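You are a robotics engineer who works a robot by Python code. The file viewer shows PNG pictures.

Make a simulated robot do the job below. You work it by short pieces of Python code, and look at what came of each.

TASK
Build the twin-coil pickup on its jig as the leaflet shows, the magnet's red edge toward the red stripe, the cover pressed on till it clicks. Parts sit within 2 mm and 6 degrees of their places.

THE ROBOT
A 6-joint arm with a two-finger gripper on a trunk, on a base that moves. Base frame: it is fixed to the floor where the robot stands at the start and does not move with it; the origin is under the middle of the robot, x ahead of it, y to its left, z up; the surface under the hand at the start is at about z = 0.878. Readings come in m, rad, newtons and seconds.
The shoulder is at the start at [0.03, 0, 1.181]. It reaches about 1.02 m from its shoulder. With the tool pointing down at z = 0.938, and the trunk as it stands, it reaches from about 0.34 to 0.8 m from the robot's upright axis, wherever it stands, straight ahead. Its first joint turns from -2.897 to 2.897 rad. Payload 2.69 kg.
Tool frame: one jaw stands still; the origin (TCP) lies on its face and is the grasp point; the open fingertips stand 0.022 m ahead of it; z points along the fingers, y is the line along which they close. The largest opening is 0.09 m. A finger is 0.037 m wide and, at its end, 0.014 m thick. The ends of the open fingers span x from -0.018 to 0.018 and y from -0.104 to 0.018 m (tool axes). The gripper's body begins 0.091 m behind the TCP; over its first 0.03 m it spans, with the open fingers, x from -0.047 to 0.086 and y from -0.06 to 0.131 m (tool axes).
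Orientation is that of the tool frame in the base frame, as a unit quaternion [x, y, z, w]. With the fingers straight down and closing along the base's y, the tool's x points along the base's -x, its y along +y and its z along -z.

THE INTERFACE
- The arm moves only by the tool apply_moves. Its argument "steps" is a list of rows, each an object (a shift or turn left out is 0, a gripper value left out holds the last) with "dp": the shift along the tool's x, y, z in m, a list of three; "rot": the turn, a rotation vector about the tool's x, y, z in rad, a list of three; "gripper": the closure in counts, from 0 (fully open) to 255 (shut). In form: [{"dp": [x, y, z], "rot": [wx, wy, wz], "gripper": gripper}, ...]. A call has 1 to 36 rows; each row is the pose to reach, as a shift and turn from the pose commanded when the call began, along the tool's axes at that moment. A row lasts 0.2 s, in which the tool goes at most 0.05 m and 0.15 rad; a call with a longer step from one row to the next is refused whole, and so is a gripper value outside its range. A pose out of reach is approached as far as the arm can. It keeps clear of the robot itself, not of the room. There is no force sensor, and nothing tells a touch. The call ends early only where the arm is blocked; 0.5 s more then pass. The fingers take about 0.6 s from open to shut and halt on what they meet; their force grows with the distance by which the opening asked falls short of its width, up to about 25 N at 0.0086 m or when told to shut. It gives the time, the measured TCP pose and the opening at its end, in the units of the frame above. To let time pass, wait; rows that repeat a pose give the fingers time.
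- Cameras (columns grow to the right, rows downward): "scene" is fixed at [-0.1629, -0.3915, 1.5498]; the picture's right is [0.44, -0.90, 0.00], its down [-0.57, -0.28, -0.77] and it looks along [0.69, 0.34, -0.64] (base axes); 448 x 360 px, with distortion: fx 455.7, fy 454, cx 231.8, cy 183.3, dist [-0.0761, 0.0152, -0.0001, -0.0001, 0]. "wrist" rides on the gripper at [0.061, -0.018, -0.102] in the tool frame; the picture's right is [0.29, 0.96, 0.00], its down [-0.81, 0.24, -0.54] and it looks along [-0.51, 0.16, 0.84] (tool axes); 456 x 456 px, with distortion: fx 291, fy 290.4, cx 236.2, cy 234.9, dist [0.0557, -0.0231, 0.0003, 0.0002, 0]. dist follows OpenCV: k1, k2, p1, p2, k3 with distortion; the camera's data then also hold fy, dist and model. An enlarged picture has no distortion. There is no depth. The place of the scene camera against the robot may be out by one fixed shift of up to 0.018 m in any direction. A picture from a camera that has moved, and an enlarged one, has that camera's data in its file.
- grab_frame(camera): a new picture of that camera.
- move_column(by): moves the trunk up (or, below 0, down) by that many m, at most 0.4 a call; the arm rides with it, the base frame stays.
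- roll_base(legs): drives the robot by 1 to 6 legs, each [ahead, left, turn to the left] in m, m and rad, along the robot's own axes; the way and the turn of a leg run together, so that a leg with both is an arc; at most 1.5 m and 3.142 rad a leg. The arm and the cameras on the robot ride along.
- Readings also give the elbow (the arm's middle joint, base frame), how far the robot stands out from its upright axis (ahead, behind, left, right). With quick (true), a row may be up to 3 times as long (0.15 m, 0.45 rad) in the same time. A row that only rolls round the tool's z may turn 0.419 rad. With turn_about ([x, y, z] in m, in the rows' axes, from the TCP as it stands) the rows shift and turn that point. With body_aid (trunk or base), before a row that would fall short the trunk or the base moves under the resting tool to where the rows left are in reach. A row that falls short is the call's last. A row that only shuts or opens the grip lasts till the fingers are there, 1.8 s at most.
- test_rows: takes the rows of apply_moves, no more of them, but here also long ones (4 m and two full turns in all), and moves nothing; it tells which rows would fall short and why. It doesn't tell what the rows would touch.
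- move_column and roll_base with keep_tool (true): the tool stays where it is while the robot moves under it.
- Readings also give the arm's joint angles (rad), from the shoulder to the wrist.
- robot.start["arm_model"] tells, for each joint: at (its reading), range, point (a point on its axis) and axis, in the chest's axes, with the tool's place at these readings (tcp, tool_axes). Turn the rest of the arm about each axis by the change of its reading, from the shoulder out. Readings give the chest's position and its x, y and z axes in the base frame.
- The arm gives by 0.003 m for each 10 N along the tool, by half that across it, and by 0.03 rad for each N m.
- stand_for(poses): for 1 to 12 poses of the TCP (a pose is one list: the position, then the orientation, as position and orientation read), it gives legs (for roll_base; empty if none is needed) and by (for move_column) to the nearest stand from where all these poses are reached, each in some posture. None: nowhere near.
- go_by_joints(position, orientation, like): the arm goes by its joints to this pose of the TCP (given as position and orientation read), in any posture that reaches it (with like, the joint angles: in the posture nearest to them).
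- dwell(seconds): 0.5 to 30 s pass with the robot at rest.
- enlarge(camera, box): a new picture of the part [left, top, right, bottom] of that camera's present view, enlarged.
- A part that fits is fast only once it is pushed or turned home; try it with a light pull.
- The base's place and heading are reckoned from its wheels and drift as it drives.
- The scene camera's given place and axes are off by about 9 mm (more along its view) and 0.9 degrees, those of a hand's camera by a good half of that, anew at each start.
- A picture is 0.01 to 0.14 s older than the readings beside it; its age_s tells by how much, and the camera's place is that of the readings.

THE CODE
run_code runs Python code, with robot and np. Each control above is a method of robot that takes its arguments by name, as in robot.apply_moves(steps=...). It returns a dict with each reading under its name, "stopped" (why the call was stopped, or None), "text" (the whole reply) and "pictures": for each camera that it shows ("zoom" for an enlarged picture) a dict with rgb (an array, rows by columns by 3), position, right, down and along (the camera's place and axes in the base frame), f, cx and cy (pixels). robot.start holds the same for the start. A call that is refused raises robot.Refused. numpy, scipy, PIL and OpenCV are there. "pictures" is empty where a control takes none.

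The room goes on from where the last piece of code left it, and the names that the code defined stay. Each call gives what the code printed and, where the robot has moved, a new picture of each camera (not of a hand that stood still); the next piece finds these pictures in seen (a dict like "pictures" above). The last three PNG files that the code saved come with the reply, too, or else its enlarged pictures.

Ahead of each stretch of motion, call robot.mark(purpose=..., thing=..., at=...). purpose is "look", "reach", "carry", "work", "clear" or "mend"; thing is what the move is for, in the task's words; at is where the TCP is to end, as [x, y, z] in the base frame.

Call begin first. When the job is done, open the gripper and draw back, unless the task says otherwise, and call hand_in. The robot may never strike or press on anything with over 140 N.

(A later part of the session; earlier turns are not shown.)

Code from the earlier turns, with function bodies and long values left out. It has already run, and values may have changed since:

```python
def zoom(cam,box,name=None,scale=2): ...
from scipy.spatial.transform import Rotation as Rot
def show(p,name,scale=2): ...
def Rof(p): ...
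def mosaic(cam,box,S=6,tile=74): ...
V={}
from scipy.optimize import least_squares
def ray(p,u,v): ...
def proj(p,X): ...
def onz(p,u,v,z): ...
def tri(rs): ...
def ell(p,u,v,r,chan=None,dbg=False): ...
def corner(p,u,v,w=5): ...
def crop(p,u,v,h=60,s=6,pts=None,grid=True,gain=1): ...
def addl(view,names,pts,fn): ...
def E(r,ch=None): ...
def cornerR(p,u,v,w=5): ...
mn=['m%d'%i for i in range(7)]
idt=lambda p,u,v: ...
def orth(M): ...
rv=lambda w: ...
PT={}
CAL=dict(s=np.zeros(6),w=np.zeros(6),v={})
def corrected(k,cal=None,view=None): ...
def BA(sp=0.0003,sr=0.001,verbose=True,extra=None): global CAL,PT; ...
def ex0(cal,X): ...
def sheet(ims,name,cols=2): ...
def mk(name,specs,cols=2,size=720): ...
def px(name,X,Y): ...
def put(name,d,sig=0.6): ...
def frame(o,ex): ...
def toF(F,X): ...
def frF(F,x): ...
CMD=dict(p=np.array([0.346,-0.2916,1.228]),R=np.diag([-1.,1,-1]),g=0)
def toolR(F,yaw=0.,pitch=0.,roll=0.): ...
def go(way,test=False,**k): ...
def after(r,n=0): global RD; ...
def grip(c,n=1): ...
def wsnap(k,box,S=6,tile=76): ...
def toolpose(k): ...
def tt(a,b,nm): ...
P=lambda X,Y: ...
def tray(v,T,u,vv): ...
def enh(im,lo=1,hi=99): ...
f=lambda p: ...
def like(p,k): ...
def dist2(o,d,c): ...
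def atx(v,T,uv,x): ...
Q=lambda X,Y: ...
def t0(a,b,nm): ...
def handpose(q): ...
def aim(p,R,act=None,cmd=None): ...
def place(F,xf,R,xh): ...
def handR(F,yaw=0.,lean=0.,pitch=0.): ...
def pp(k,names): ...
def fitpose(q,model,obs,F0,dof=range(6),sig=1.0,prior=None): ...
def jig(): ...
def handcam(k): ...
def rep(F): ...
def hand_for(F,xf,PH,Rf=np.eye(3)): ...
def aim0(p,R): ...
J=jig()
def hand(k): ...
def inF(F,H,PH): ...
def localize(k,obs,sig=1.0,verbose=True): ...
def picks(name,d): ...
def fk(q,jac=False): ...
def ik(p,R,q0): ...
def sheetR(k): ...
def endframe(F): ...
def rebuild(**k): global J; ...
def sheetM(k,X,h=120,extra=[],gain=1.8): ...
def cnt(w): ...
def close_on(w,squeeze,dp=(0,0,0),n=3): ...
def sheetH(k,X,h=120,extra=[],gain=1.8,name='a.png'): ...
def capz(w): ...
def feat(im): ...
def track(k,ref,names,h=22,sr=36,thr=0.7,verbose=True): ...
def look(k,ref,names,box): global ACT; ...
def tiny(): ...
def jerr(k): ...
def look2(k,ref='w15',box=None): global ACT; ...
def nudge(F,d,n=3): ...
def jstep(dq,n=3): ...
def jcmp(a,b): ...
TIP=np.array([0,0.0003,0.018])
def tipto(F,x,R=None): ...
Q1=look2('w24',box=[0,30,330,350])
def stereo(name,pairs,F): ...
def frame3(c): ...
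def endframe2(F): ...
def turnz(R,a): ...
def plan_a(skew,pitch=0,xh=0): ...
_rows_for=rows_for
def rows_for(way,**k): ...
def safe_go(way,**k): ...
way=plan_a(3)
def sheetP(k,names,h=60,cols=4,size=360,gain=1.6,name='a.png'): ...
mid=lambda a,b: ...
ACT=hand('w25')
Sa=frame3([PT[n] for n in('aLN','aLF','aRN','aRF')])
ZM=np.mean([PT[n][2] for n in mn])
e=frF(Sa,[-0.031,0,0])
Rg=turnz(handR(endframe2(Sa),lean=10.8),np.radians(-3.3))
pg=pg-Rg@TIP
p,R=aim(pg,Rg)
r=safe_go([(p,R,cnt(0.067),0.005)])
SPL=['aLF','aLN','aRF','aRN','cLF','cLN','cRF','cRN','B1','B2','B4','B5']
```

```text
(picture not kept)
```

```python
MS={n:np.array(v)/1e3 for n,v in dict(LN=(30.9,2.29,0),LF=(30.9,-2.29,0),RN=(-30.9,2.29,0),RF=(-30.9,-2.29,0)).items()}
PH=(toF(ACT,Sa[0])+[0,0.0012,0],ACT[1].T@Sa[1])
r=grip(cnt(0.057))
if r['gripper_width']>0.059:
    up=CMD['p']+[0,0,0.035]
    robot.mark(purpose='carry',thing='spacer',at=[float(x) for x in up])
    r=safe_go([(CMD['p']+[0,0,0.008],None,None,0.006),(up,None,None,0.015)])
wsnap('w27',[30,150,250,260]); sheetH('w27',frF(PH,[[0.031,0,0],[-0.031,0,0]]),h=80)
```

```text
rows 1 t 52.5 stopped None pos [0.6195, -0.112, 0.9103] pos-cmd mm [-1.2  1.6  0.9] rot mrad [-1.1  1.3  3.4] width 0.06
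rows 4 t 53.8 stopped None pos [0.6197, -0.111, 0.9441] pos-cmd mm [-1.   2.6 -0.3] rot mrad [1.3 2.9 3.4] width 0.06
at 54 s; pictures: scene, wrist, a.png
```

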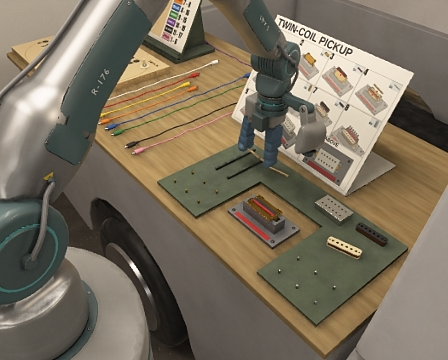

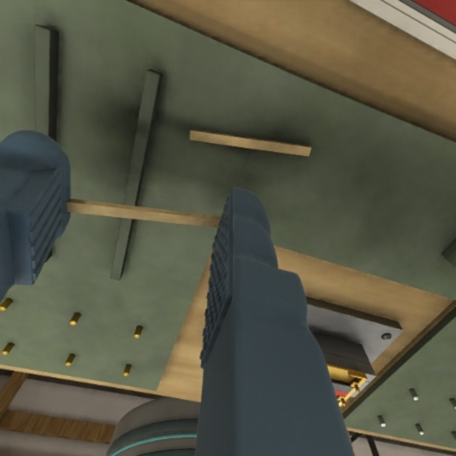

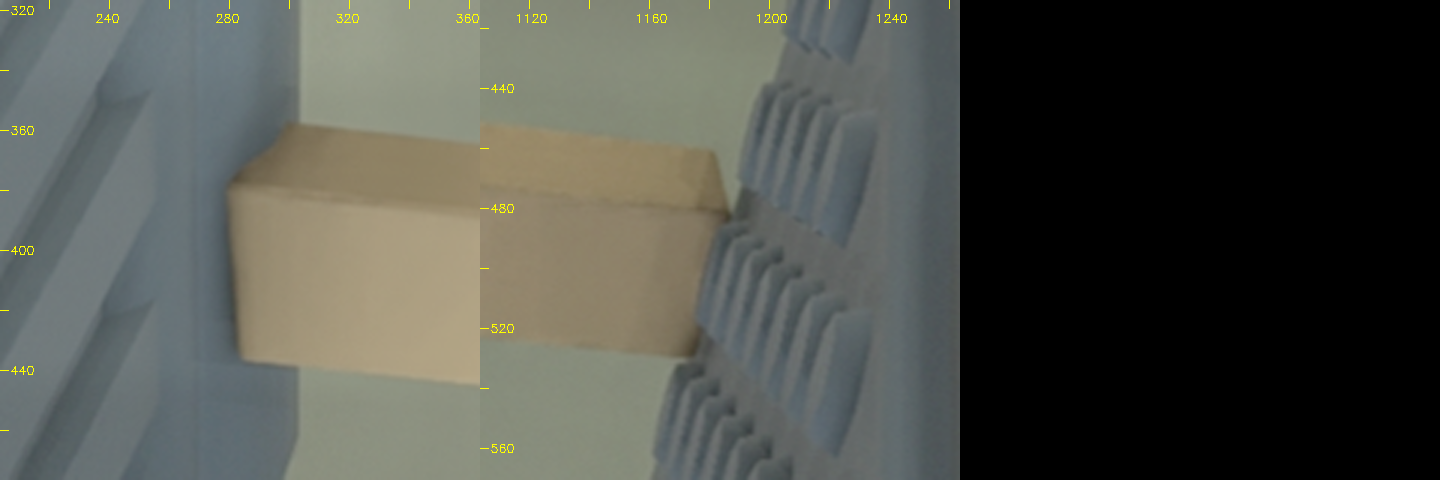

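```python
MS.update(LFb=np.array([0.0309,-0.00229,-0.00305]),RFb=np.array([-0.0309,-0.00229,-0.00305]),LNb=np.array([0.0309,0.00229,-0.00305]),RNb=np.array([-0.0309,0.00229,-0.00305]))
o=picks('a.png',dict(LF=(228,186),LN=(238,359),RF=(730,213),RN=(694,359),LFb=(291,123),RFb=(713,151)))
PH=fitpose(handcam('w27'),MS,o,PH,prior=[0.001,0.001,0.001,0.03,0.01,0.02])
print(np.round(frF(PH,[MS[n] for n in('LN','LF','RN','RF')])*1e3,2))
h=hand_for(Q1,[0,-0.0145,0.0185],PH); p,R=aim0(*h)
robot.mark(purpose='carry',thing='spacer',at=[float(x) for x in p])
r=safe_go([(p+[0,0,0.009]+J[1]@[0.012,-0.008,0],R,None,0.028),(p,R,None,0.008)])
wsnap('w28',[0,90,320,380]); show(V['w28'],'a.png',0.75)
```

```text
fit rms px 2.36 delta [ 0.15  0.76  0.55 -1.49  6.44 -5.16]
[[ -6.24 -60.08   4.31]
 [ -1.67 -60.32   4.3 ]
 [ -3.05   0.57  15.75]
 [  1.53   0.33  15.74]]
rows 9 t 56.0 stopped None pos [0.4843, -0.1945, 0.9526] pos-cmd mm [ 0.   0.6 -1.8] rot mrad [0.7 0.7 2.3] width 0.06
at 56 s; pictures: scene, wrist, a.png
```

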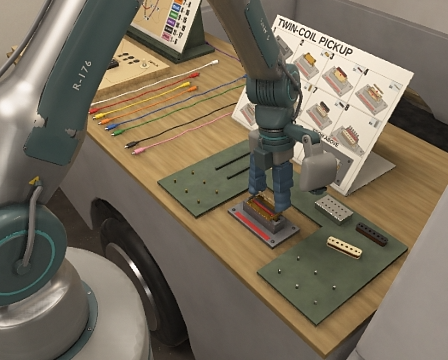

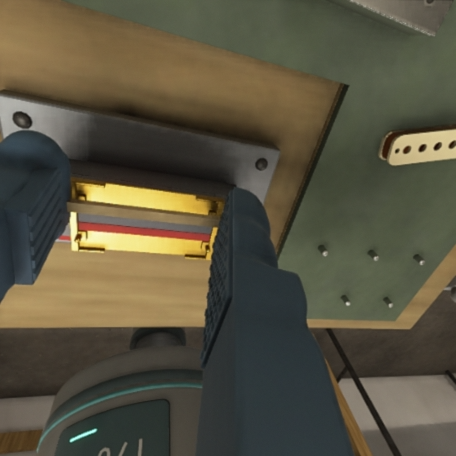

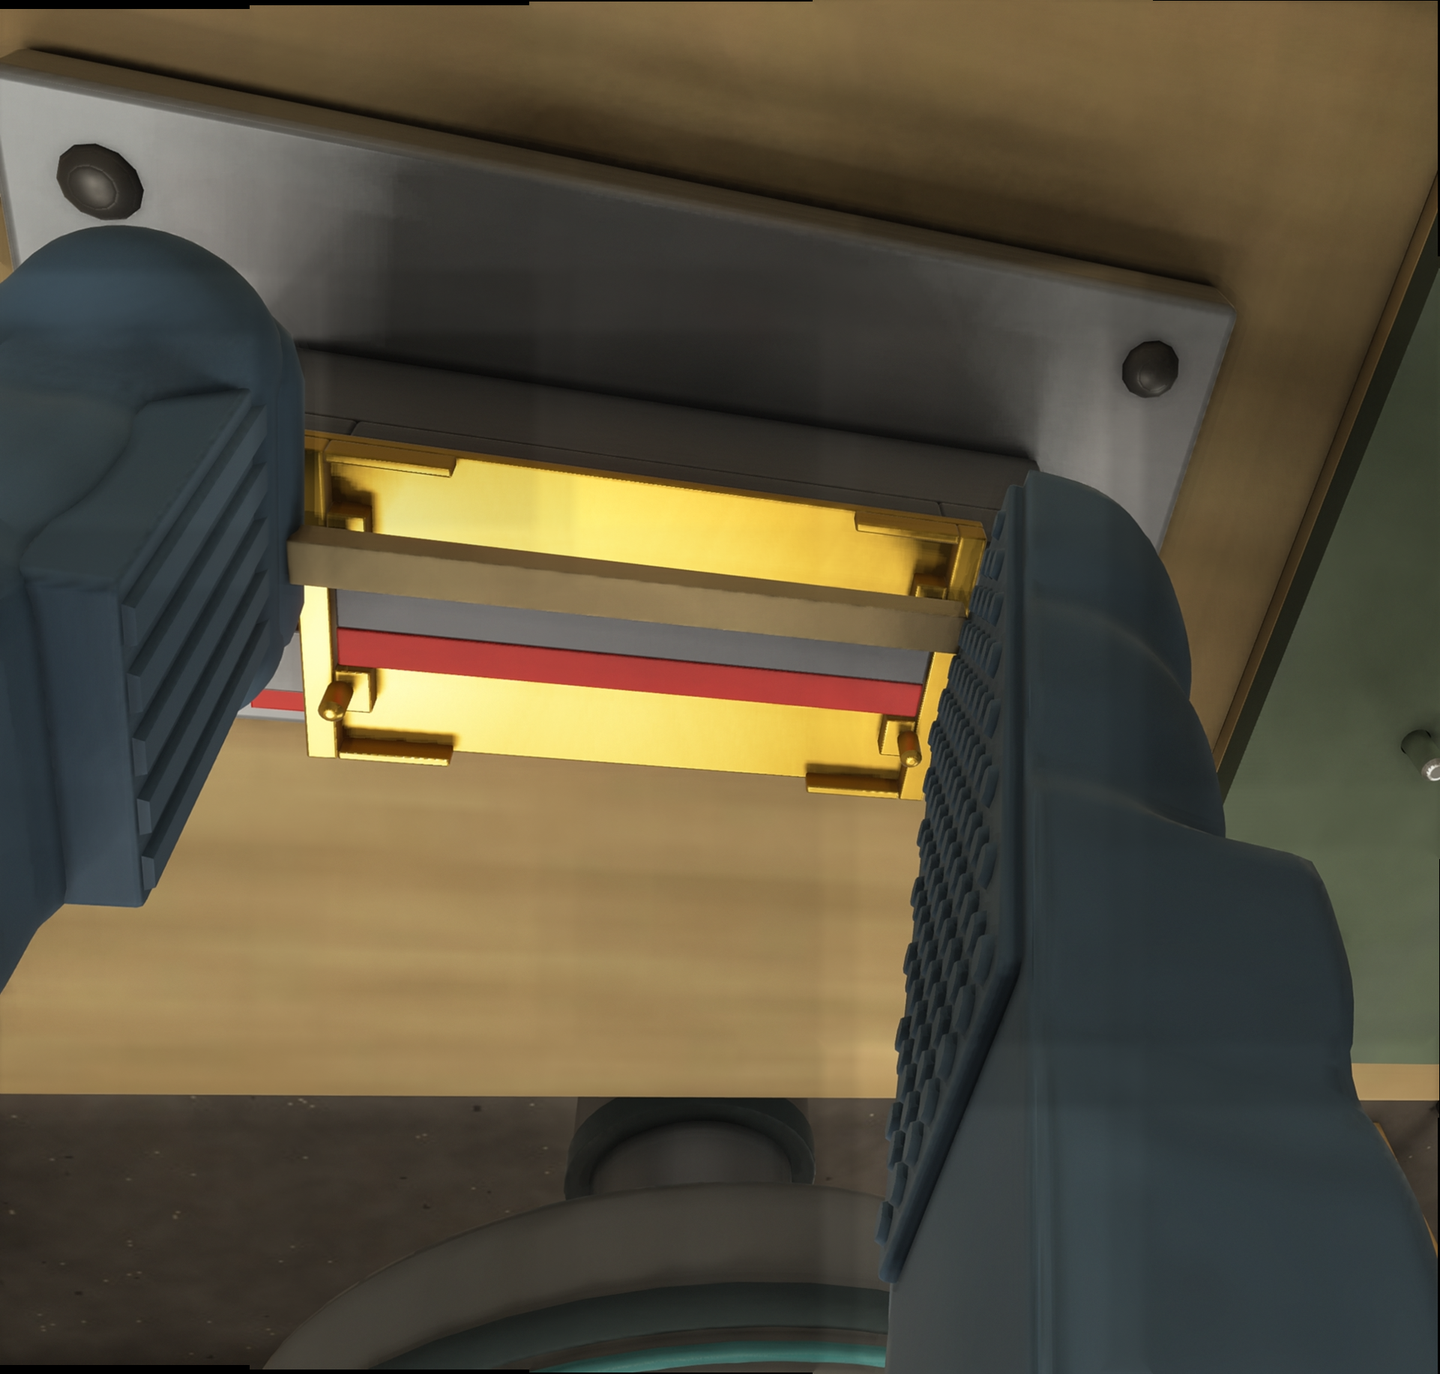

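```python
wsnap('w28',[0,90,440,330])
def sheetF(k,F,pts,h=80,cols=4,size=360,gain=1.5,name='a.png',extra=[]):
    X=[frF(F,np.array(p)/1e3) for p in pts]+list(extra); sheetP(k,X,h,cols,size,gain,name)
Hn=handpose(corrected('w28'))
sheetF('w28',Q1,[(31.5,-15,4),(22,-17.5,4),(-22,-17.5,4),(-31,-15,4),(31,12,6),(22,17.5,4),(-22,17.5,4),(-30,11,6)],extra=[frF(Hn,frF(PH,[0.03,0,0])),frF(Hn,frF(PH,[-0.03,0,0])),'S0','S2'])
```

```text
at 56 s; pictures: a.png
```

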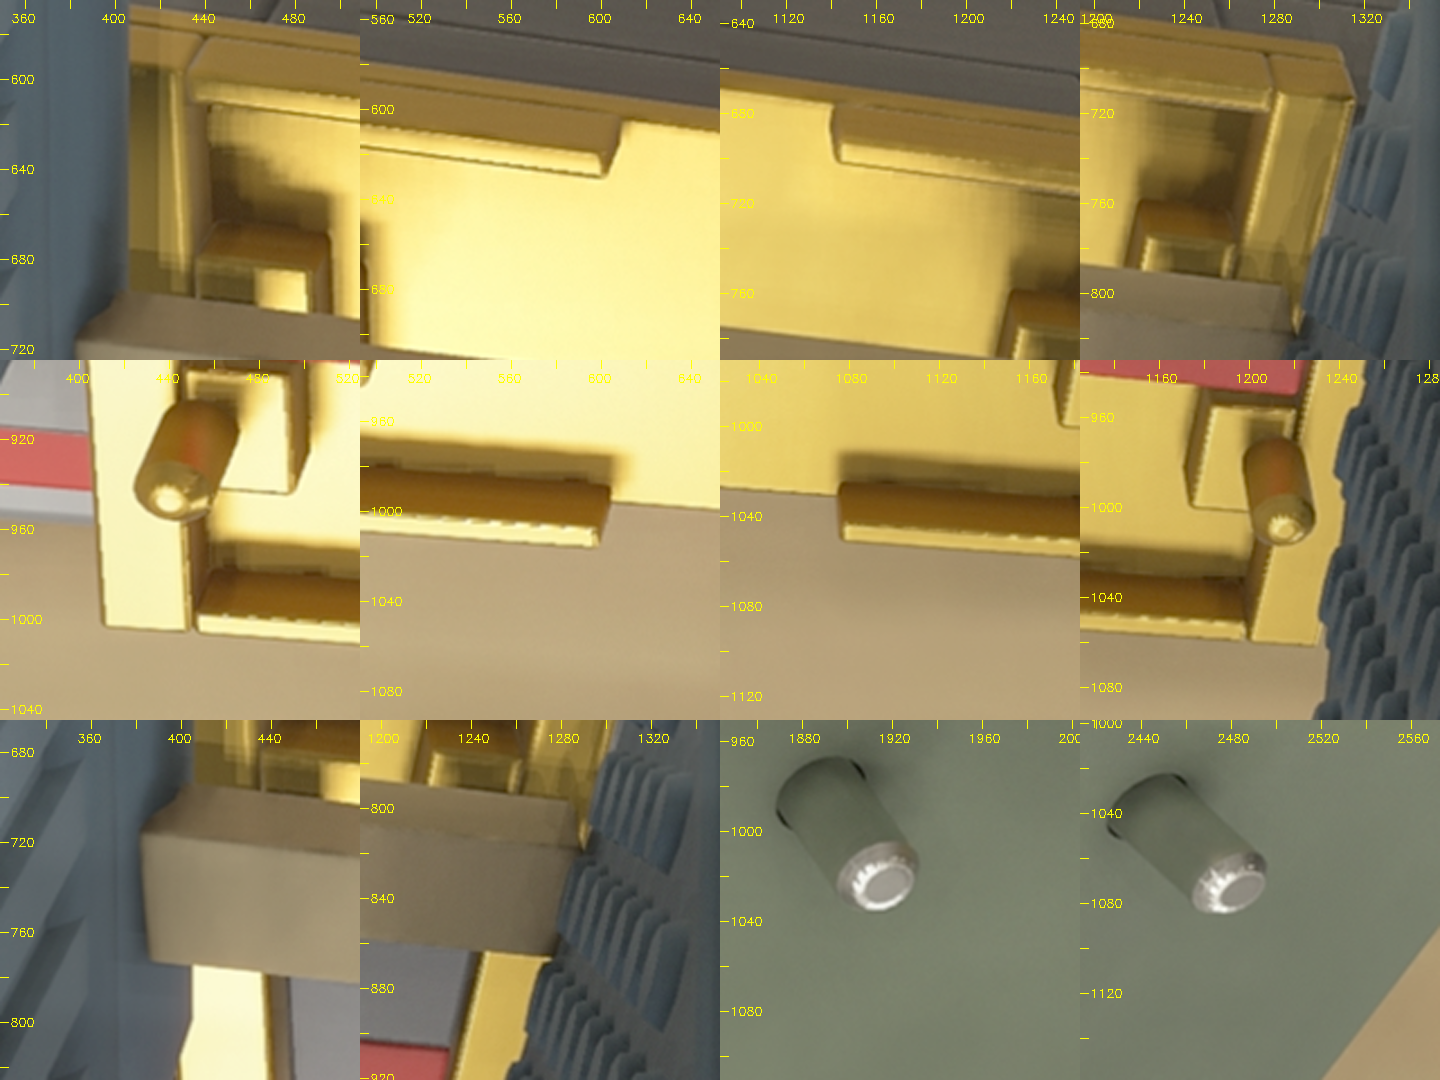

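```python
MQ={}
for sx,a in((1,'L'),(-1,'R')):
    for sy,b in((1,'N'),(-1,'F')):
        for n,v in dict(q=(34.42,18.48,3.95),h=(30.77,9.15,8.45),uo=(27.85,11.84,3.93),ui=(27.85,6.65,3.93),si=(20.08,17.5,3.87),so=(20.08,18.48,3.87),e=(31.4,17.42,3.85)).items():
            MQ[n+a+b]=np.array([sx*v[0],sy*v[1],v[2]])/1e3
def solve(k,so,qo,Q,model=None,sig=1.0,qprior=(0.0005,0.0005,0.01)):
    "hand pose and plate pose from static landmarks so and plate points qo"
    global ACT
    model=model or MQ
    Xs=np.array([PT[n] for n in so]).reshape(-1,3); Us=np.array(list(so.values())).reshape(-1,2); Xq=np.array([model[n] for n in qo]); Uq=np.array(list(qo.values()))
    mkQ=lambda x:(Q[0]+Q[1]@[x[6],x[7],0],Q[1]@rv([0,0,x[8]]))
    def f(x):
        cal=dict(CAL); cal['v']={k:x[:6]}; c=corrected(k,cal)
        return np.r_[(proj(c,Xs)-Us).ravel()/sig,(proj(c,frF(mkQ(x),Xq))-Uq).ravel()/sig,x/([0.001]*3+[0.0015]*3+list(qprior))]
    s=least_squares(f,np.zeros(9),x_scale=1e-3,loss='soft_l1',f_scale=2.); CAL['v'][k]=s.x[:6]
    e=np.linalg.norm(s.fun[:-9].reshape(-1,2),axis=1)*sig
    print('solve',np.round(s.x*1e3,2),{n:round(float(x),1) for n,x in zip(list(so)+list(qo),e)}); ACT=hand(k); return mkQ(s.x)
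so=picks('a.png',dict(S0=(882,884),S2=(1239,888)))
qo=picks('a.png',dict(eLF=(190,102),uoLF=(313,270),siLF=(604,179),siRF=(838,162),eRF=(1270,112),qRF=(1356,101),uoRF=(1141,235),qLN=(102,628),hLN=(169,500),uoLN=(292,495),soLN=(600,548),soRN=(841,540),hRN=(1283,526),uoRN=(1190,507)))
Q2=solve('w28',so,qo,Q1,sig=1.2)
o=picks('a.png',dict(LF=(141,834),LN=(150,962),RF=(586,854),RN=(556,957),RFb=(571,799)))
PH=fitpose(handcam('w28'),MS,o,PH,prior=[0.001,0.001,0.001,0.3,0.01,0.02])
print(np.round(frF(PH,[MS[n] for n in('LN','LF','RN','RF')])*1e3,2))
pj=inF(Q2,ACT,PH)
```

```text
solve [-0.08 -0.37  1.54  0.12 -0.04 -0.04 -0.12  0.35 -0.27] {'S0': 0.7, 'S2': 0.4, 'eLF': 1.4, 'uoLF': 0.9, 'siLF': 0.8, 'siRF': 1.3, 'eRF': 0.6, 'qRF': 0.5, 'uoRF': 2.2, 'qLN': 0.7, 'hLN': 0.8, 'uoLN': 1.1, 'soLN': 0.6, 'soRN': 0.7, 'hRN': 1.0, 'uoRN': 0.7}
w28 hand-cmd mm [-1.67  2.55  0.73] mrad [0.2 1.7 0.5]
fit rms px 0.59 delta [ -0.06  -0.07   0.18 -90.68  -5.36  -3.45]
[[ -6.06 -60.     4.17]
 [ -1.5  -60.15   3.76]
 [ -3.07   0.59  15.95]
 [  1.49   0.44  15.54]]
part at mm [  0.28 -14.04  17.8 ] deg [-5.1  -0.28 -0.15]
at 56 s; pictures: none, as the robot has not moved
```

```python
def reg(k,Q,qo): 
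    for n in qo: PT['@'+n]=frF(Q,MQ[n])
QN28=list(qo); reg('w28',Q2,QN28)
def look3(k,ref,snames,qnames,Q,box,sr=36):
    wsnap(k,box); CAL['v'].pop(k,None)
    so=track(k,ref,snames,sr=sr,verbose=False); qo=track(k,ref,['@'+n for n in qnames],thr=0.65,h=18,sr=sr,verbose=False)
    return solve(k,so,{n[1:]:v for n,v in qo.items()},Q)
p,R=aim(*hand_for(Q2,[-0.0003,-0.01455,0.0137],PH))
r=safe_go([(p,R,None,0.002)],nmin=3)
Q3=look3('w29','w28',['S0','S1','S2'],QN28,Q2,[0,90,440,330]); pj=inF(Q3,ACT,PH); tiny()
```

```text
rows 3 t 57.2 stopped None pos [0.4852, -0.1949, 0.9497] pos-cmd mm [-0.6  1.4 -0.7] rot mrad [ 2.6 -1.8 -0.8] width 0.06
solve [ 0.08 -0.6   0.59 -0.49  1.26 -0.49 -0.39  0.14 -0.35] {'S0': 0.4, 'S1': 0.1, 'S2': 0.4, 'uoLF': 3.8, 'siLF': 9.3, 'siRF': 9.0, 'eRF': 0.6, 'uoRF': 2.9, 'qLN': 0.6, 'hLN': 0.2, 'uoLN': 2.0, 'soLN': 0.7, 'soRN': 0.7, 'hRN': 0.4, 'uoRN': 1.7}
w29 hand-cmd mm [-2.55  3.01  1.59] mrad [ 0.9  1.3 -1.4]
part at mm [  0.17 -13.75  14.58] deg [-0.   -0.05 -0.09]
at 57 s; pictures: scene, wrist, z.png
```

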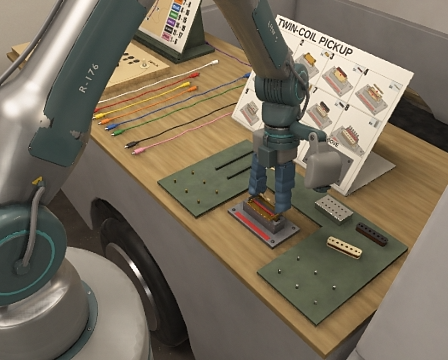

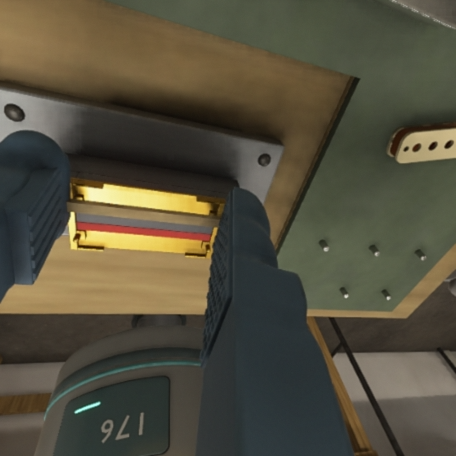

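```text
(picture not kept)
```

```python
def aimm(p,R,ks,wts=None):
    "command for hand pose (p,R), from the mean offset of the stops ks"
    dp=[];dr=[]
    for k in ks:
        H=handpose(corrected(k)); c=V[k]['cmd']; dp.append(H[0]-c[0]); dr.append(Rot.from_matrix(H[1]@c[1].T).as_rotvec())
    return np.asarray(p)-np.average(dp,0,wts),rv(-np.average(dr,0,wts))@R
p,R=aimm(*hand_for(Q3,[-0.0003,-0.01455,0.0138],PH),['w28','w29'],[1,2]); print((p-CMD['p'])@J[1]*1e3)
r=safe_go([(p,R,None,0.002)],nmin=2)
QN29=['eRF','qLN','hLN','soLN','soRN','hRN','uoRN','uoLN']; reg('w29',Q3,QN29)
Q4=look3('w30','w29',['S0','S1','S2'],QN29,Q3,[0,140,440,300]); pj=inF(Q4,ACT,PH); tiny()
```

```text
[-0.4375 -0.5094 -0.4738]
rows 2 t 57.9 stopped None pos [0.4857, -0.1945, 0.951] pos-cmd mm [-0.4  2.5  1.1] rot mrad [ 3.  -2.  -1.8] width 0.06
solve [-2.26  0.52 -0.58 -0.44  0.64 -0.77  0.06  0.05  0.04] {'S0': 0.1, 'S1': 0.1, 'S2': 0.2, 'eRF': 0.3, 'qLN': 0.2, 'hLN': 0.3, 'soLN': 0.2, 'soRN': 0.2, 'hRN': 0.3, 'uoRN': 0.3, 'uoLN': 0.2}
w30 hand-cmd mm [-2.46  3.33  2.6 ] mrad [-0.9  0.4 -1.5]
part at mm [ -0.03 -14.26  15.06] deg [-0.09  0.06 -0.05]
at 58 s; pictures: scene, wrist, z.png
```

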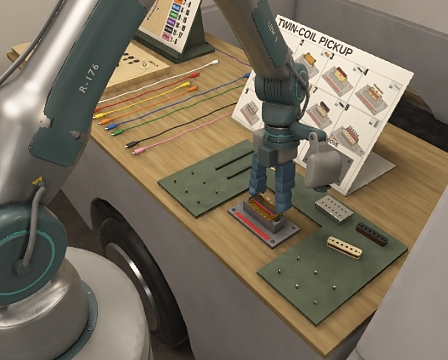

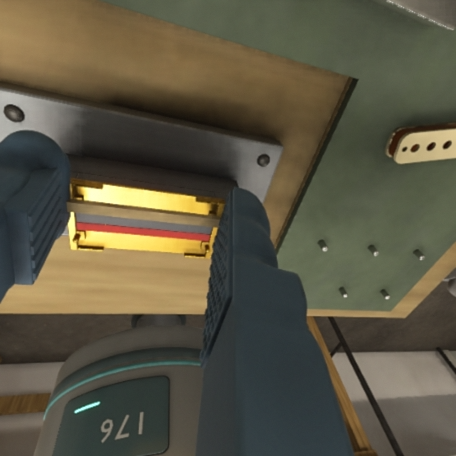

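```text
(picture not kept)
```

```python
robot.mark(purpose='clear',thing='spacer',at=[float(x) for x in CMD['p']])
print(CMD['g'])
r=grip(CMD['g']-10); r=grip(cnt(0.067))
Q5=look3('w31','w29',['S0','S1','S2'],QN29,Q4,[0,140,440,300])
sheetF('w31',Q5,[(27,-12,4),(-27,-12,4)],h=160,cols=2,size=720)
```

```text
96
rows 1 t 58.5 stopped None pos [0.484, -0.1968, 0.9518] pos-cmd mm [-2.1  0.2  1.9] rot mrad [ 5.  -2.5 -1.9] width 0.0605
rows 1 t 59.3 stopped None pos [0.4845, -0.1967, 0.9514] pos-cmd mm [-1.6  0.3  1.5] rot mrad [ 5.4 -0.5 -2.1] width 0.0659
solve [-0.33 -0.15  1.1  -0.12  0.28  0.03 -0.02 -0.05 -0.15] {'S0': 0.0, 'S1': 0.0, 'S2': 0.1, 'eRF': 0.4, 'qLN': 0.1, 'hLN': 0.0, 'soLN': 0.1, 'soRN': 0.0, 'hRN': 0.4, 'uoRN': 0.4, 'uoLN': 0.1}
w31 hand-cmd mm [-2.29  2.35  2.4 ] mrad [ 4.1  1.7 -2.8]
at 59 s; pictures: scene, wrist, a.png
```

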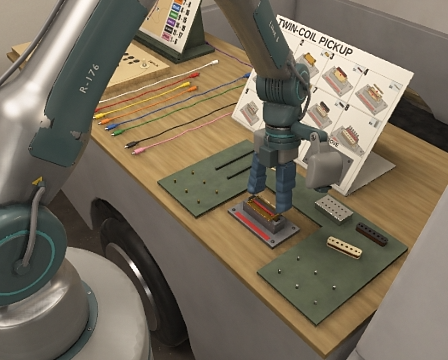

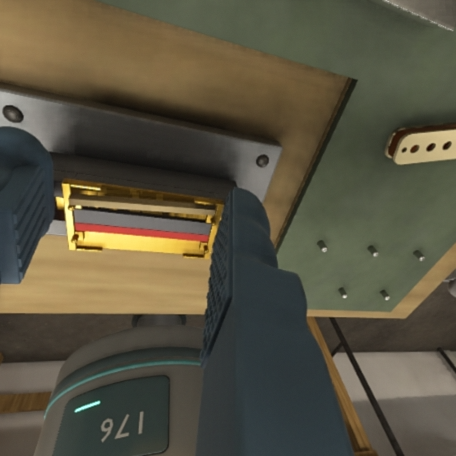

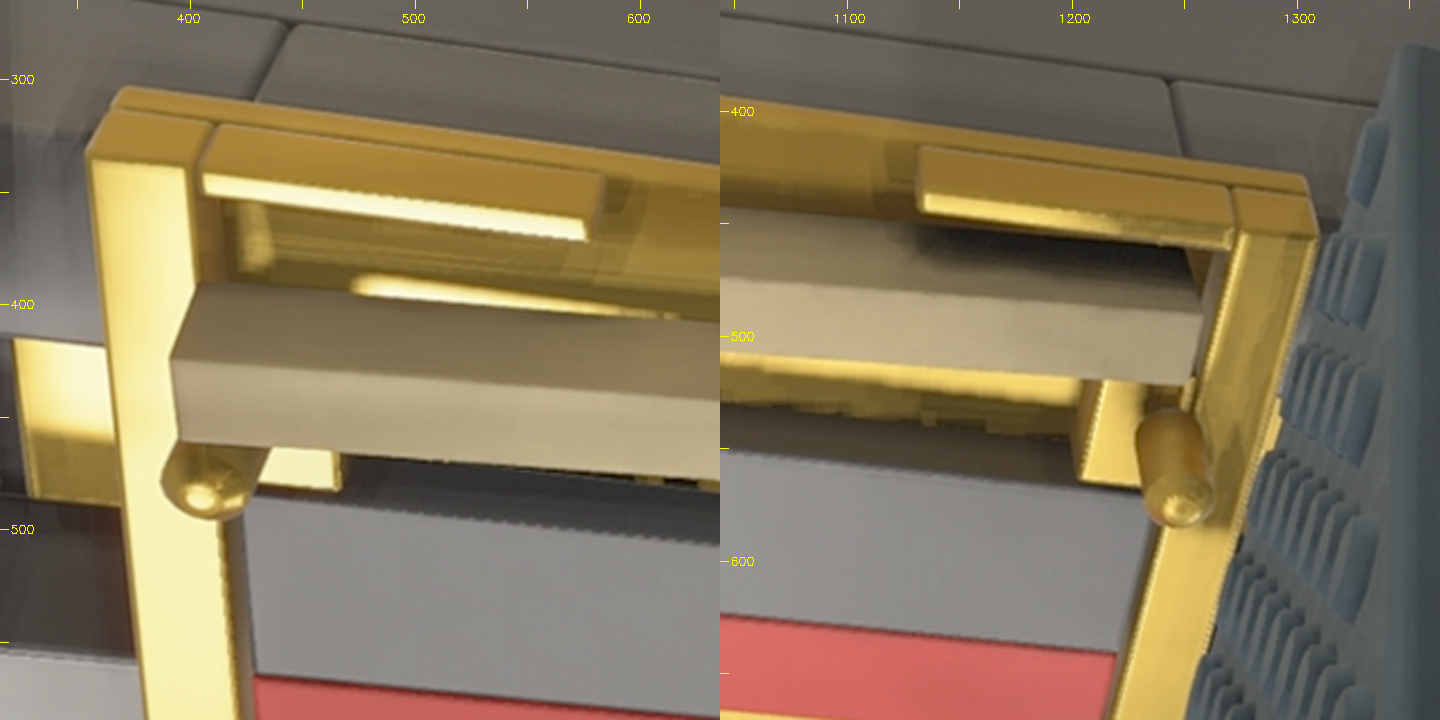

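```python
V['s5']=mosaic('scene',[240,185,295,228]); qs=proj(corrected('s5'),frF(Q5,[[0.027,-0.012,0.005],[-0.027,-0.012,0.005]]))
mk('b.png',[('s5',*qs[0],40,None,1.7),('s5',*qs[1],40,None,1.7)])
W=corrected('w31')
for nm,xy in dict(L_bot=(200,282),L_top=(169,357),L_in=(178,440),R_bot=(1187,250),R_top=(1203,315),R_in=(1187,386)).items():
    uv=px('a.png',*xy)[1]; print(nm,[np.round(toF(Q5,onz(W,*uv,Q5[0][2]+z/1e3))[:2]*1e3,2) for z in(1.3,4,5.9,7,8.5)])
```

```text
L_bot [array([ 32.25, -12.52]), array([ 31.51, -14.3 ]), array([ 30.99, -15.56]), array([ 30.69, -16.29]), array([ 30.28, -17.28])]
L_top [array([33.36, -9.45]), array([ 32.6 , -11.31]), array([ 32.06, -12.61]), array([ 31.75, -13.37]), array([ 31.33, -14.4 ])]
L_in [array([33.32, -6.17]), array([32.56, -8.1 ]), array([32.02, -9.46]), array([ 31.71, -10.25]), array([ 31.29, -11.32])]
R_bot [array([-30.43, -15.6 ]), array([-29.75, -17.32]), array([-29.27, -18.53]), array([-28.99, -19.23]), array([-28.62, -20.18])]
R_top [array([-31.63, -12.87]), array([-30.92, -14.65]), array([-30.42, -15.9 ]), array([-30.14, -16.62]), array([-29.75, -17.61])]
R_in [array([-31.72,  -9.62]), array([-31.02, -11.47]), array([-30.52, -12.78]), array([-30.23, -13.53]), array([-29.84, -14.56])]
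at 59 s; pictures: b.png
```

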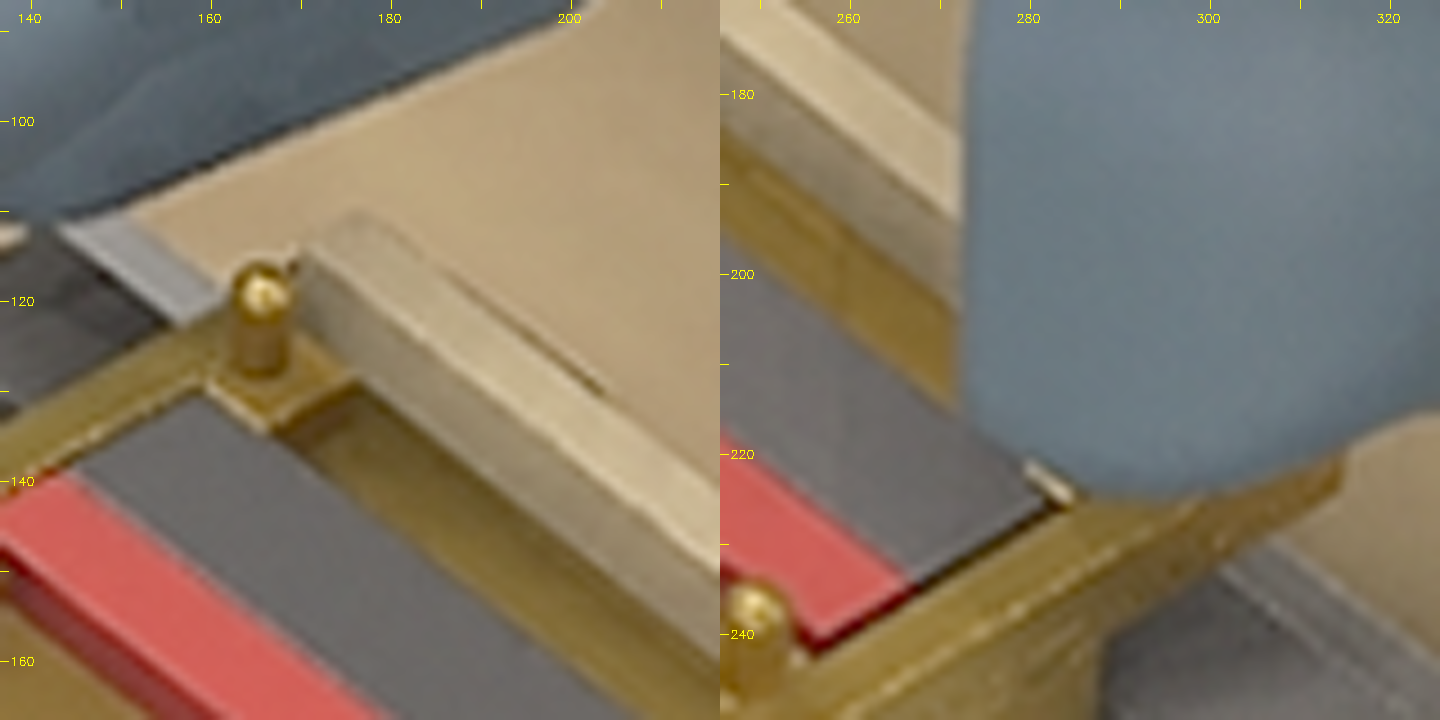

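```python
TIP=np.array([0,0.0003,0.0195])
KS=['w28','w29','w31']
Rg=handR(endframe2(Q5),lean=10)
def tipm(F,x,R,ks,tip=None): return aimm(place(F,np.array(x)/1e3,R,TIP if tip is None else tip),R,ks)
a=tipm(Q5,[-14,-14,11],Rg,KS); b=tipm(Q5,[-12,-14,5.7],Rg,KS); c=tipm(Q5,[10,-13.8,6.2],Rg,KS); d=tipm(Q5,[9.5,-14,11],Rg,KS)
robot.mark(purpose='mend',thing='spacer',at=[float(x) for x in d[0]])
r=safe_go([(*a,None,0.008),(*b,None,0.003),(*c,None,0.004),(*d,None,0.003)])
wsnap('w32',[0,120,440,300]); show(V['w32'],'a.png',0.6)
p_=zoom('scene',[230,175,300,231],'b.png')
```

```text
rows 13 t 62.4 stopped None pos [0.5006, -0.1554, 0.9526] pos-cmd mm [0.3 2.8 1.9] rot mrad [-4.2  0.4 -0.6] width 0.0659
at 62 s; pictures: scene, wrist, a.png, b.png
```

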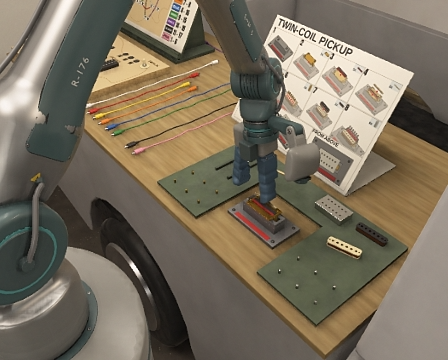

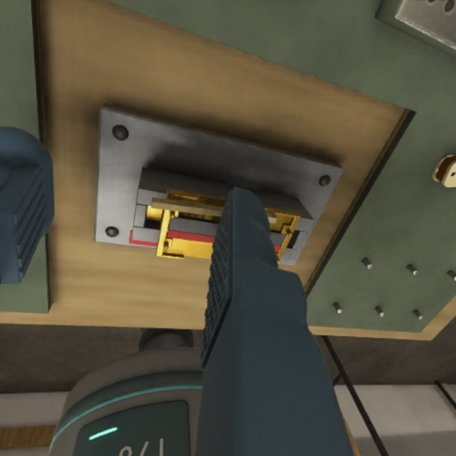

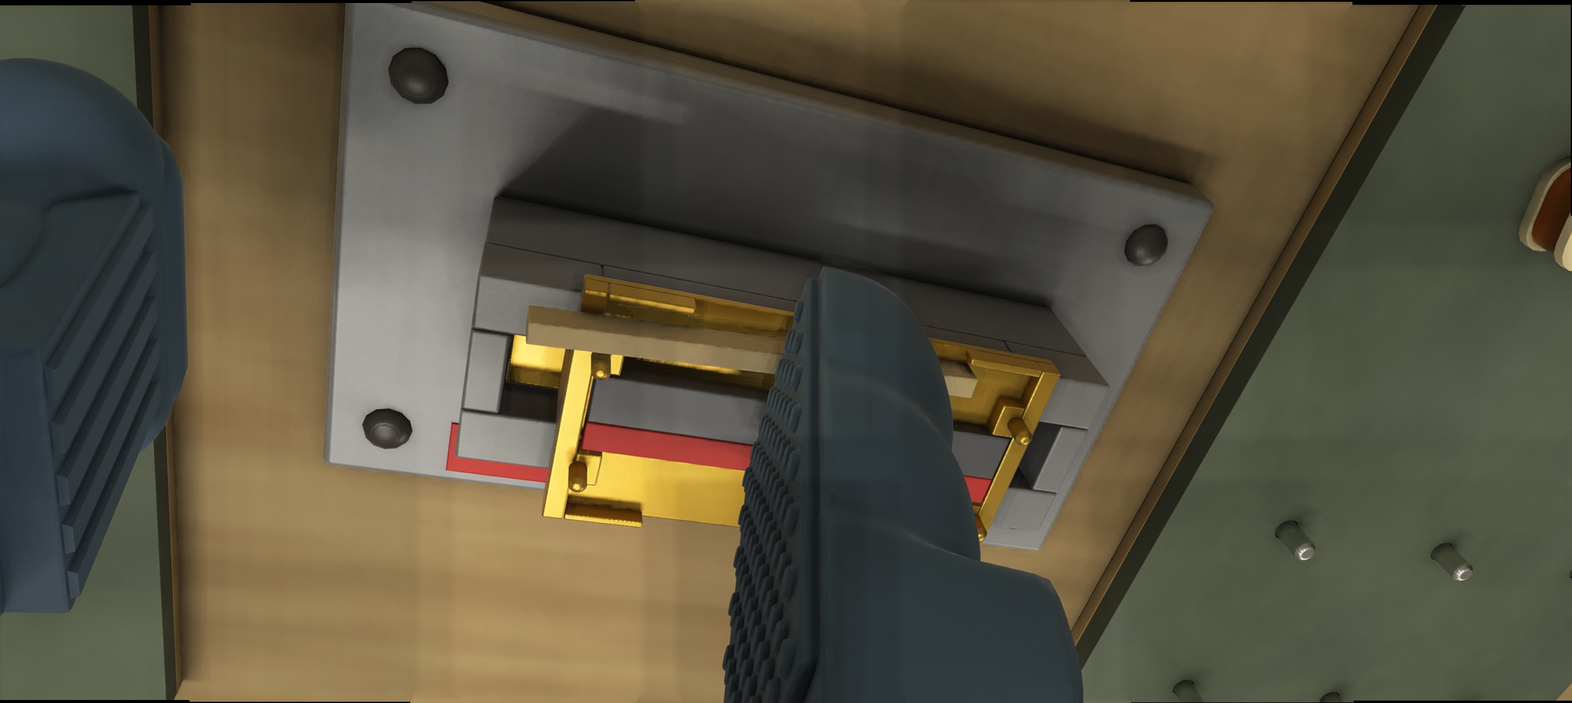

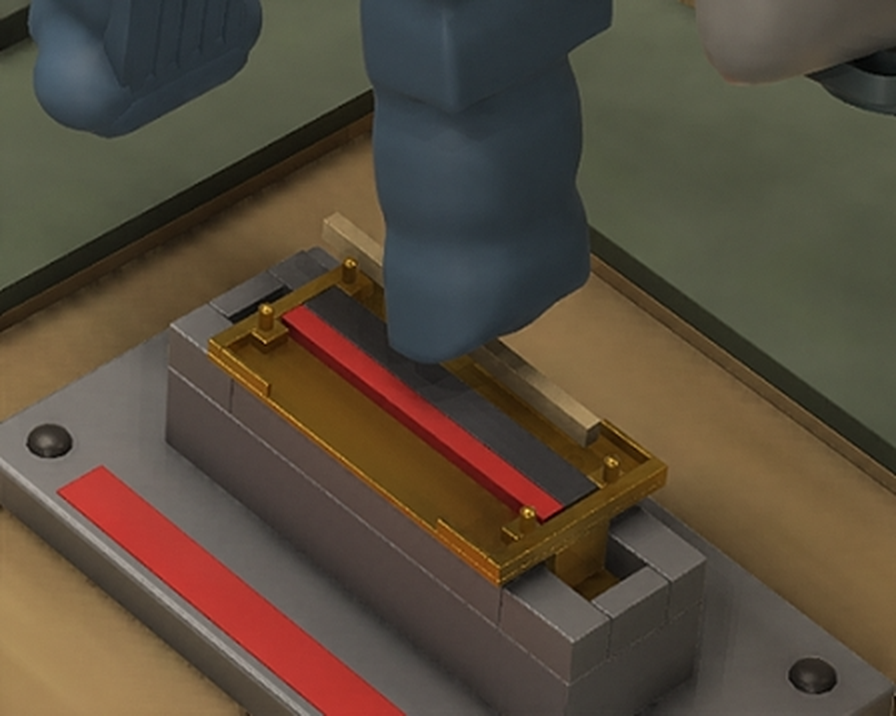

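```python
def look4(k,Q,qn,sn_=('S0','S1'),ref='w29',box=None):
    if box: wsnap(k,box)
    CAL['v'].pop(k,None)
    so=track(k,ref,list(sn_),verbose=False); qo=track(k,ref,['@'+n for n in qn],thr=0.6,h=18,verbose=False)
    return solve(k,so,{n[1:]:v for n,v in qo.items()},Q)
Q6=look4('w32',Q5,QN29)
print('plate',toF(J,Q6[0])*1e3,'tip',toF(Q6,frF(ACT,TIP))*1e3)
sheetF('w32',Q6,[(37,-12,6),(-25,-13,5)],h=120,cols=2,size=720)
```

```text
solve [-0.07  0.08 -1.29  0.55 -0.45 -0.05  0.64 -0.09  1.3 ] {'S0': 0.6, 'S1': 0.2, 'eRF': 0.2, 'qLN': 1.3, 'soLN': 2.1}
w32 hand-cmd mm [-2.48  3.39  1.1 ] mrad [-3.3  0.8 -1.8]
plate [ 0.2734 -0.3095  0.1681] tip [  9.3185 -13.3766  10.5418]
at 62 s; pictures: a.png
```

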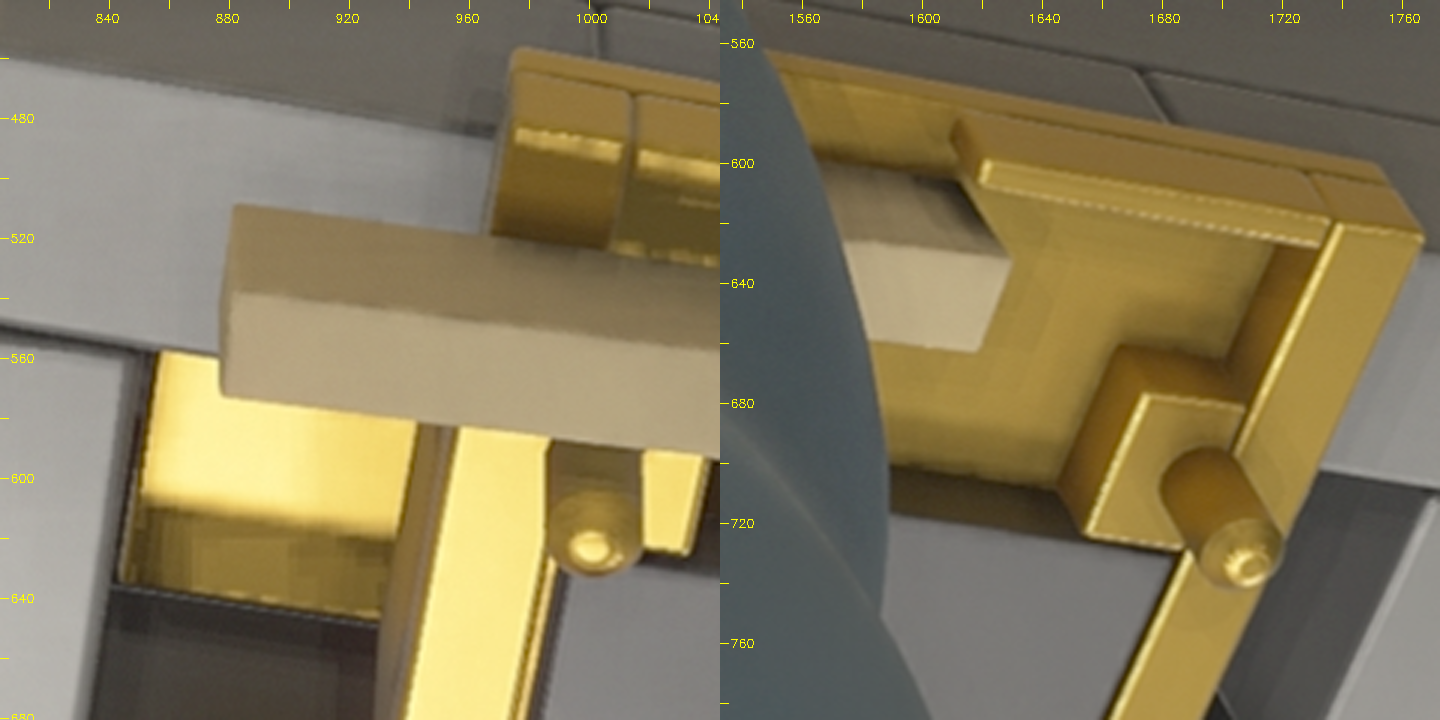

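```python
MT={n:np.array(v)/1e3 for n,v in dict(LF=(30.9,-1.52,0),LN=(30.9,1.52,0),RF=(-30.9,-1.52,0),RN=(-30.9,1.52,0),LFb=(30.9,-1.52,-4.58),RFb=(-30.9,-1.52,-4.58)).items()}
o=picks('a.png',dict(LF=(229,292),LN=(221,394),LFb=(234,204),RF=(1013,259),RN=(977,352),RFb=(958,178)))
Sp=fitpose(corrected('w32'),MT,o,(frF(Q6,[0.009,-0.0135,0.0075]),Q6[1]@rv([0,-0.052,0])),prior=[0.005,0.005,0.0003,0.01,0.005,0.05])
print(np.round(toF(Q6,frF(Sp,[MT[n] for n in MT]))*1e3,2))
KS=['w28','w29','w31','w32']
zt=lambda x: toF(Q6,frF(Sp,[x/1e3-toF(Q6,Sp[0])[0],0,0]))[2]*1e3
print(zt(0),zt(13))
a=tipm(Q6,[-1,-13.7,zt(0)+2],Rg,KS); b=tipm(Q6,[0,-13.7,zt(0)-1.6],Rg,KS); c=tipm(Q6,[13.5,-13.7,zt(0)-1.3],Rg,KS)
robot.mark(purpose='mend',thing='spacer',at=[float(x) for x in c[0]])
r=safe_go([(*a,None,0.005),(*b,None,0.003),(*c,None,0.003)])
Q7=look4('w33',Q6,QN29,box=[0,120,440,300]); print('plate',toF(J,Q7[0])*1e3,'tip',toF(Q7,frF(ACT,TIP))*1e3)
sheetF('w33',Q7,[(47,-12,7)],h=150,cols=1,size=720)
p_=zoom('scene',[230,175,300,231],'b.png')
```

```text
fit rms px 0.69 delta [ 0.56 -0.59 -0.21  1.49 -0.61 20.57]
[[ 40.45 -14.97   8.94]
 [ 40.39 -11.93   8.94]
 [-21.25 -16.24   5.69]
 [-21.32 -13.2    5.69]
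 [ 40.69 -14.97   4.37]
 [-21.01 -16.24   1.12]]
6.814112097718095 7.497832333916543
rows 9 t 64.4 stopped None pos [0.5019, -0.1535, 0.9468] pos-cmd mm [-0.1  0.6  1.4] rot mrad [-5.   2.2 -0.9] width 0.0659
solve [-0.82 -1.92  0.8   0.02 -0.04 -0.05  0.39 -0.06  3.34] {'S0': 0.2, 'S1': 0.2, 'eRF': 0.2}
w33 hand-cmd mm [-2.89  0.34  3.05] mrad [-8.1  1.9 -1.9]
plate [ 0.6653 -0.3684  0.1681] tip [ 10.371  -14.1602   7.1379]
at 64 s; pictures: scene, wrist, a.png, b.png
```

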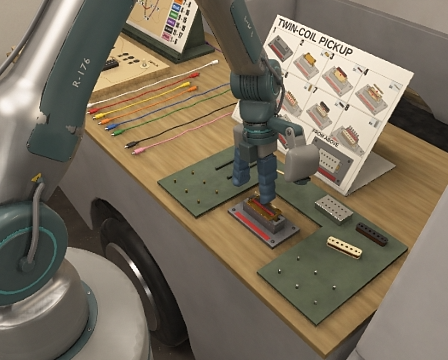

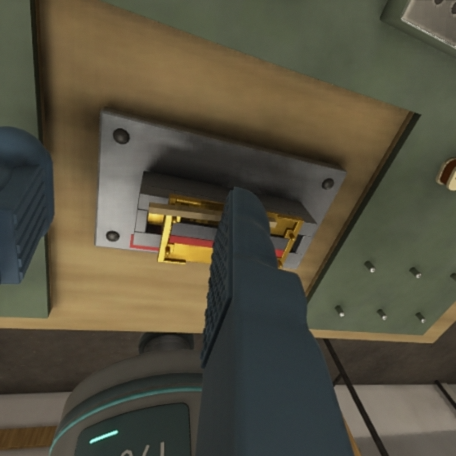

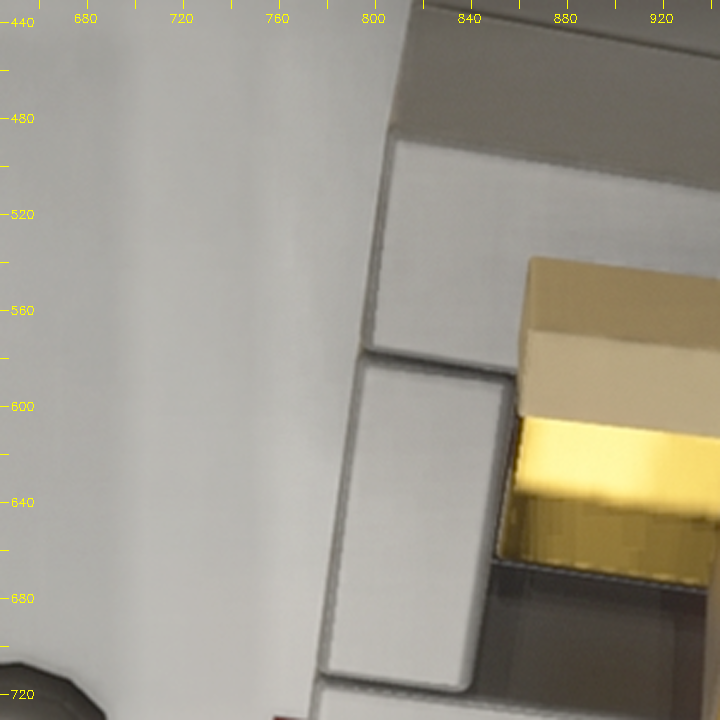

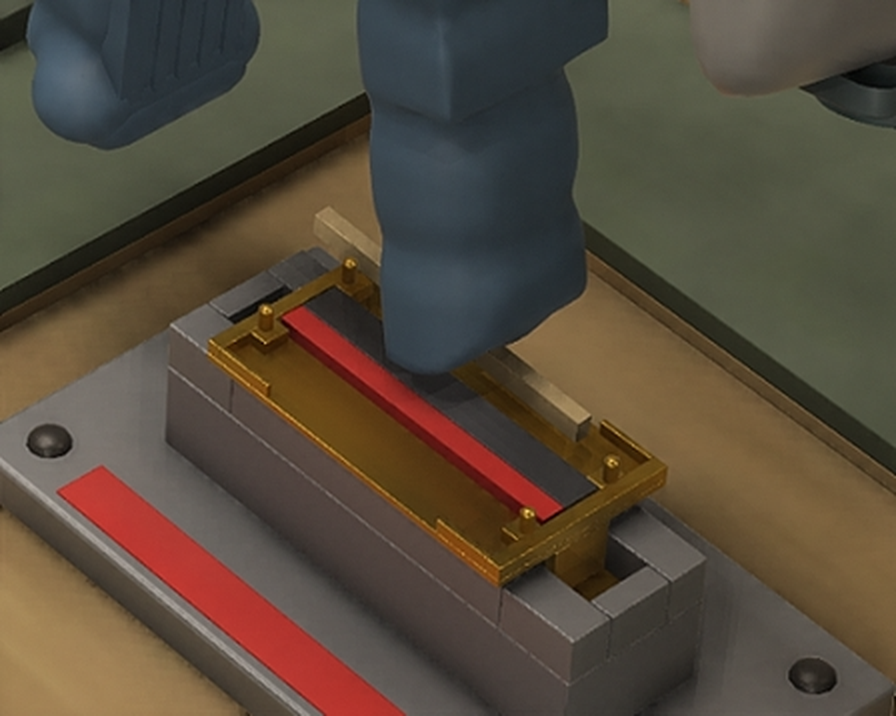

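```python
V['s6']=mosaic('scene',[240,180,295,228])
Rp=handR(endframe2(Q7),lean=13)
yh=-11.4-18
a=tipm(Q7,[8,-15,12],Rg,KS); b=tipm(Q7,[-20.8,yh,11.5],Rp,KS); c=tipm(Q7,[-21,yh,4.6],Rp,KS)
print('roller at c',toF(Q7,place(Q7,np.array([-21,yh,4.6])/1e3,Rp,TIP)+Rp@[0,-0.0827,capz(0.076)])*1e3)
robot.mark(purpose='mend',thing='spacer',at=[float(x) for x in c[0]])
r=safe_go([(*a,cnt(0.076),0.004),(*b,None,0.012),(c[0]+[0,0,0.003],c[1],None,0.003)])
Q8=look4('w34',Q7,QN29,sn_=('S0','S1','S2'),box=[40,120,440,300]); print('plate',toF(J,Q8[0])*1e3,'tip',toF(Q8,frF(ACT,TIP))*1e3)
sheetF('w34',Q8,[(40,-12,7),(-18,-14,5)],h=120,cols=2,size=720)
```

```text
roller at c [ 64.2312 -29.4      4.8077]
rows 7 t 66.1 stopped None pos [0.5029, -0.1888, 0.9482] pos-cmd mm [-0.1  1.9  1. ] rot mrad [0.3 3.  1.2] width 0.0748
solve [-0.55  0.18  1.09  0.33  0.11 -0.83  0.08  0.13 -1.89] {'S0': 0.3, 'S1': 0.1, 'S2': 0.4, 'qLN': 1.2, 'hLN': 0.8, 'soLN': 0.4, 'soRN': 0.3, 'uoLN': 0.4}
w34 hand-cmd mm [-1.73  2.09  2.84] mrad [-0.2  3.6 -0.6]
plate [ 0.7423 -0.2426  0.1681] tip [-21.5125 -30.3117   8.9976]
at 66 s; pictures: scene, wrist, a.png
```

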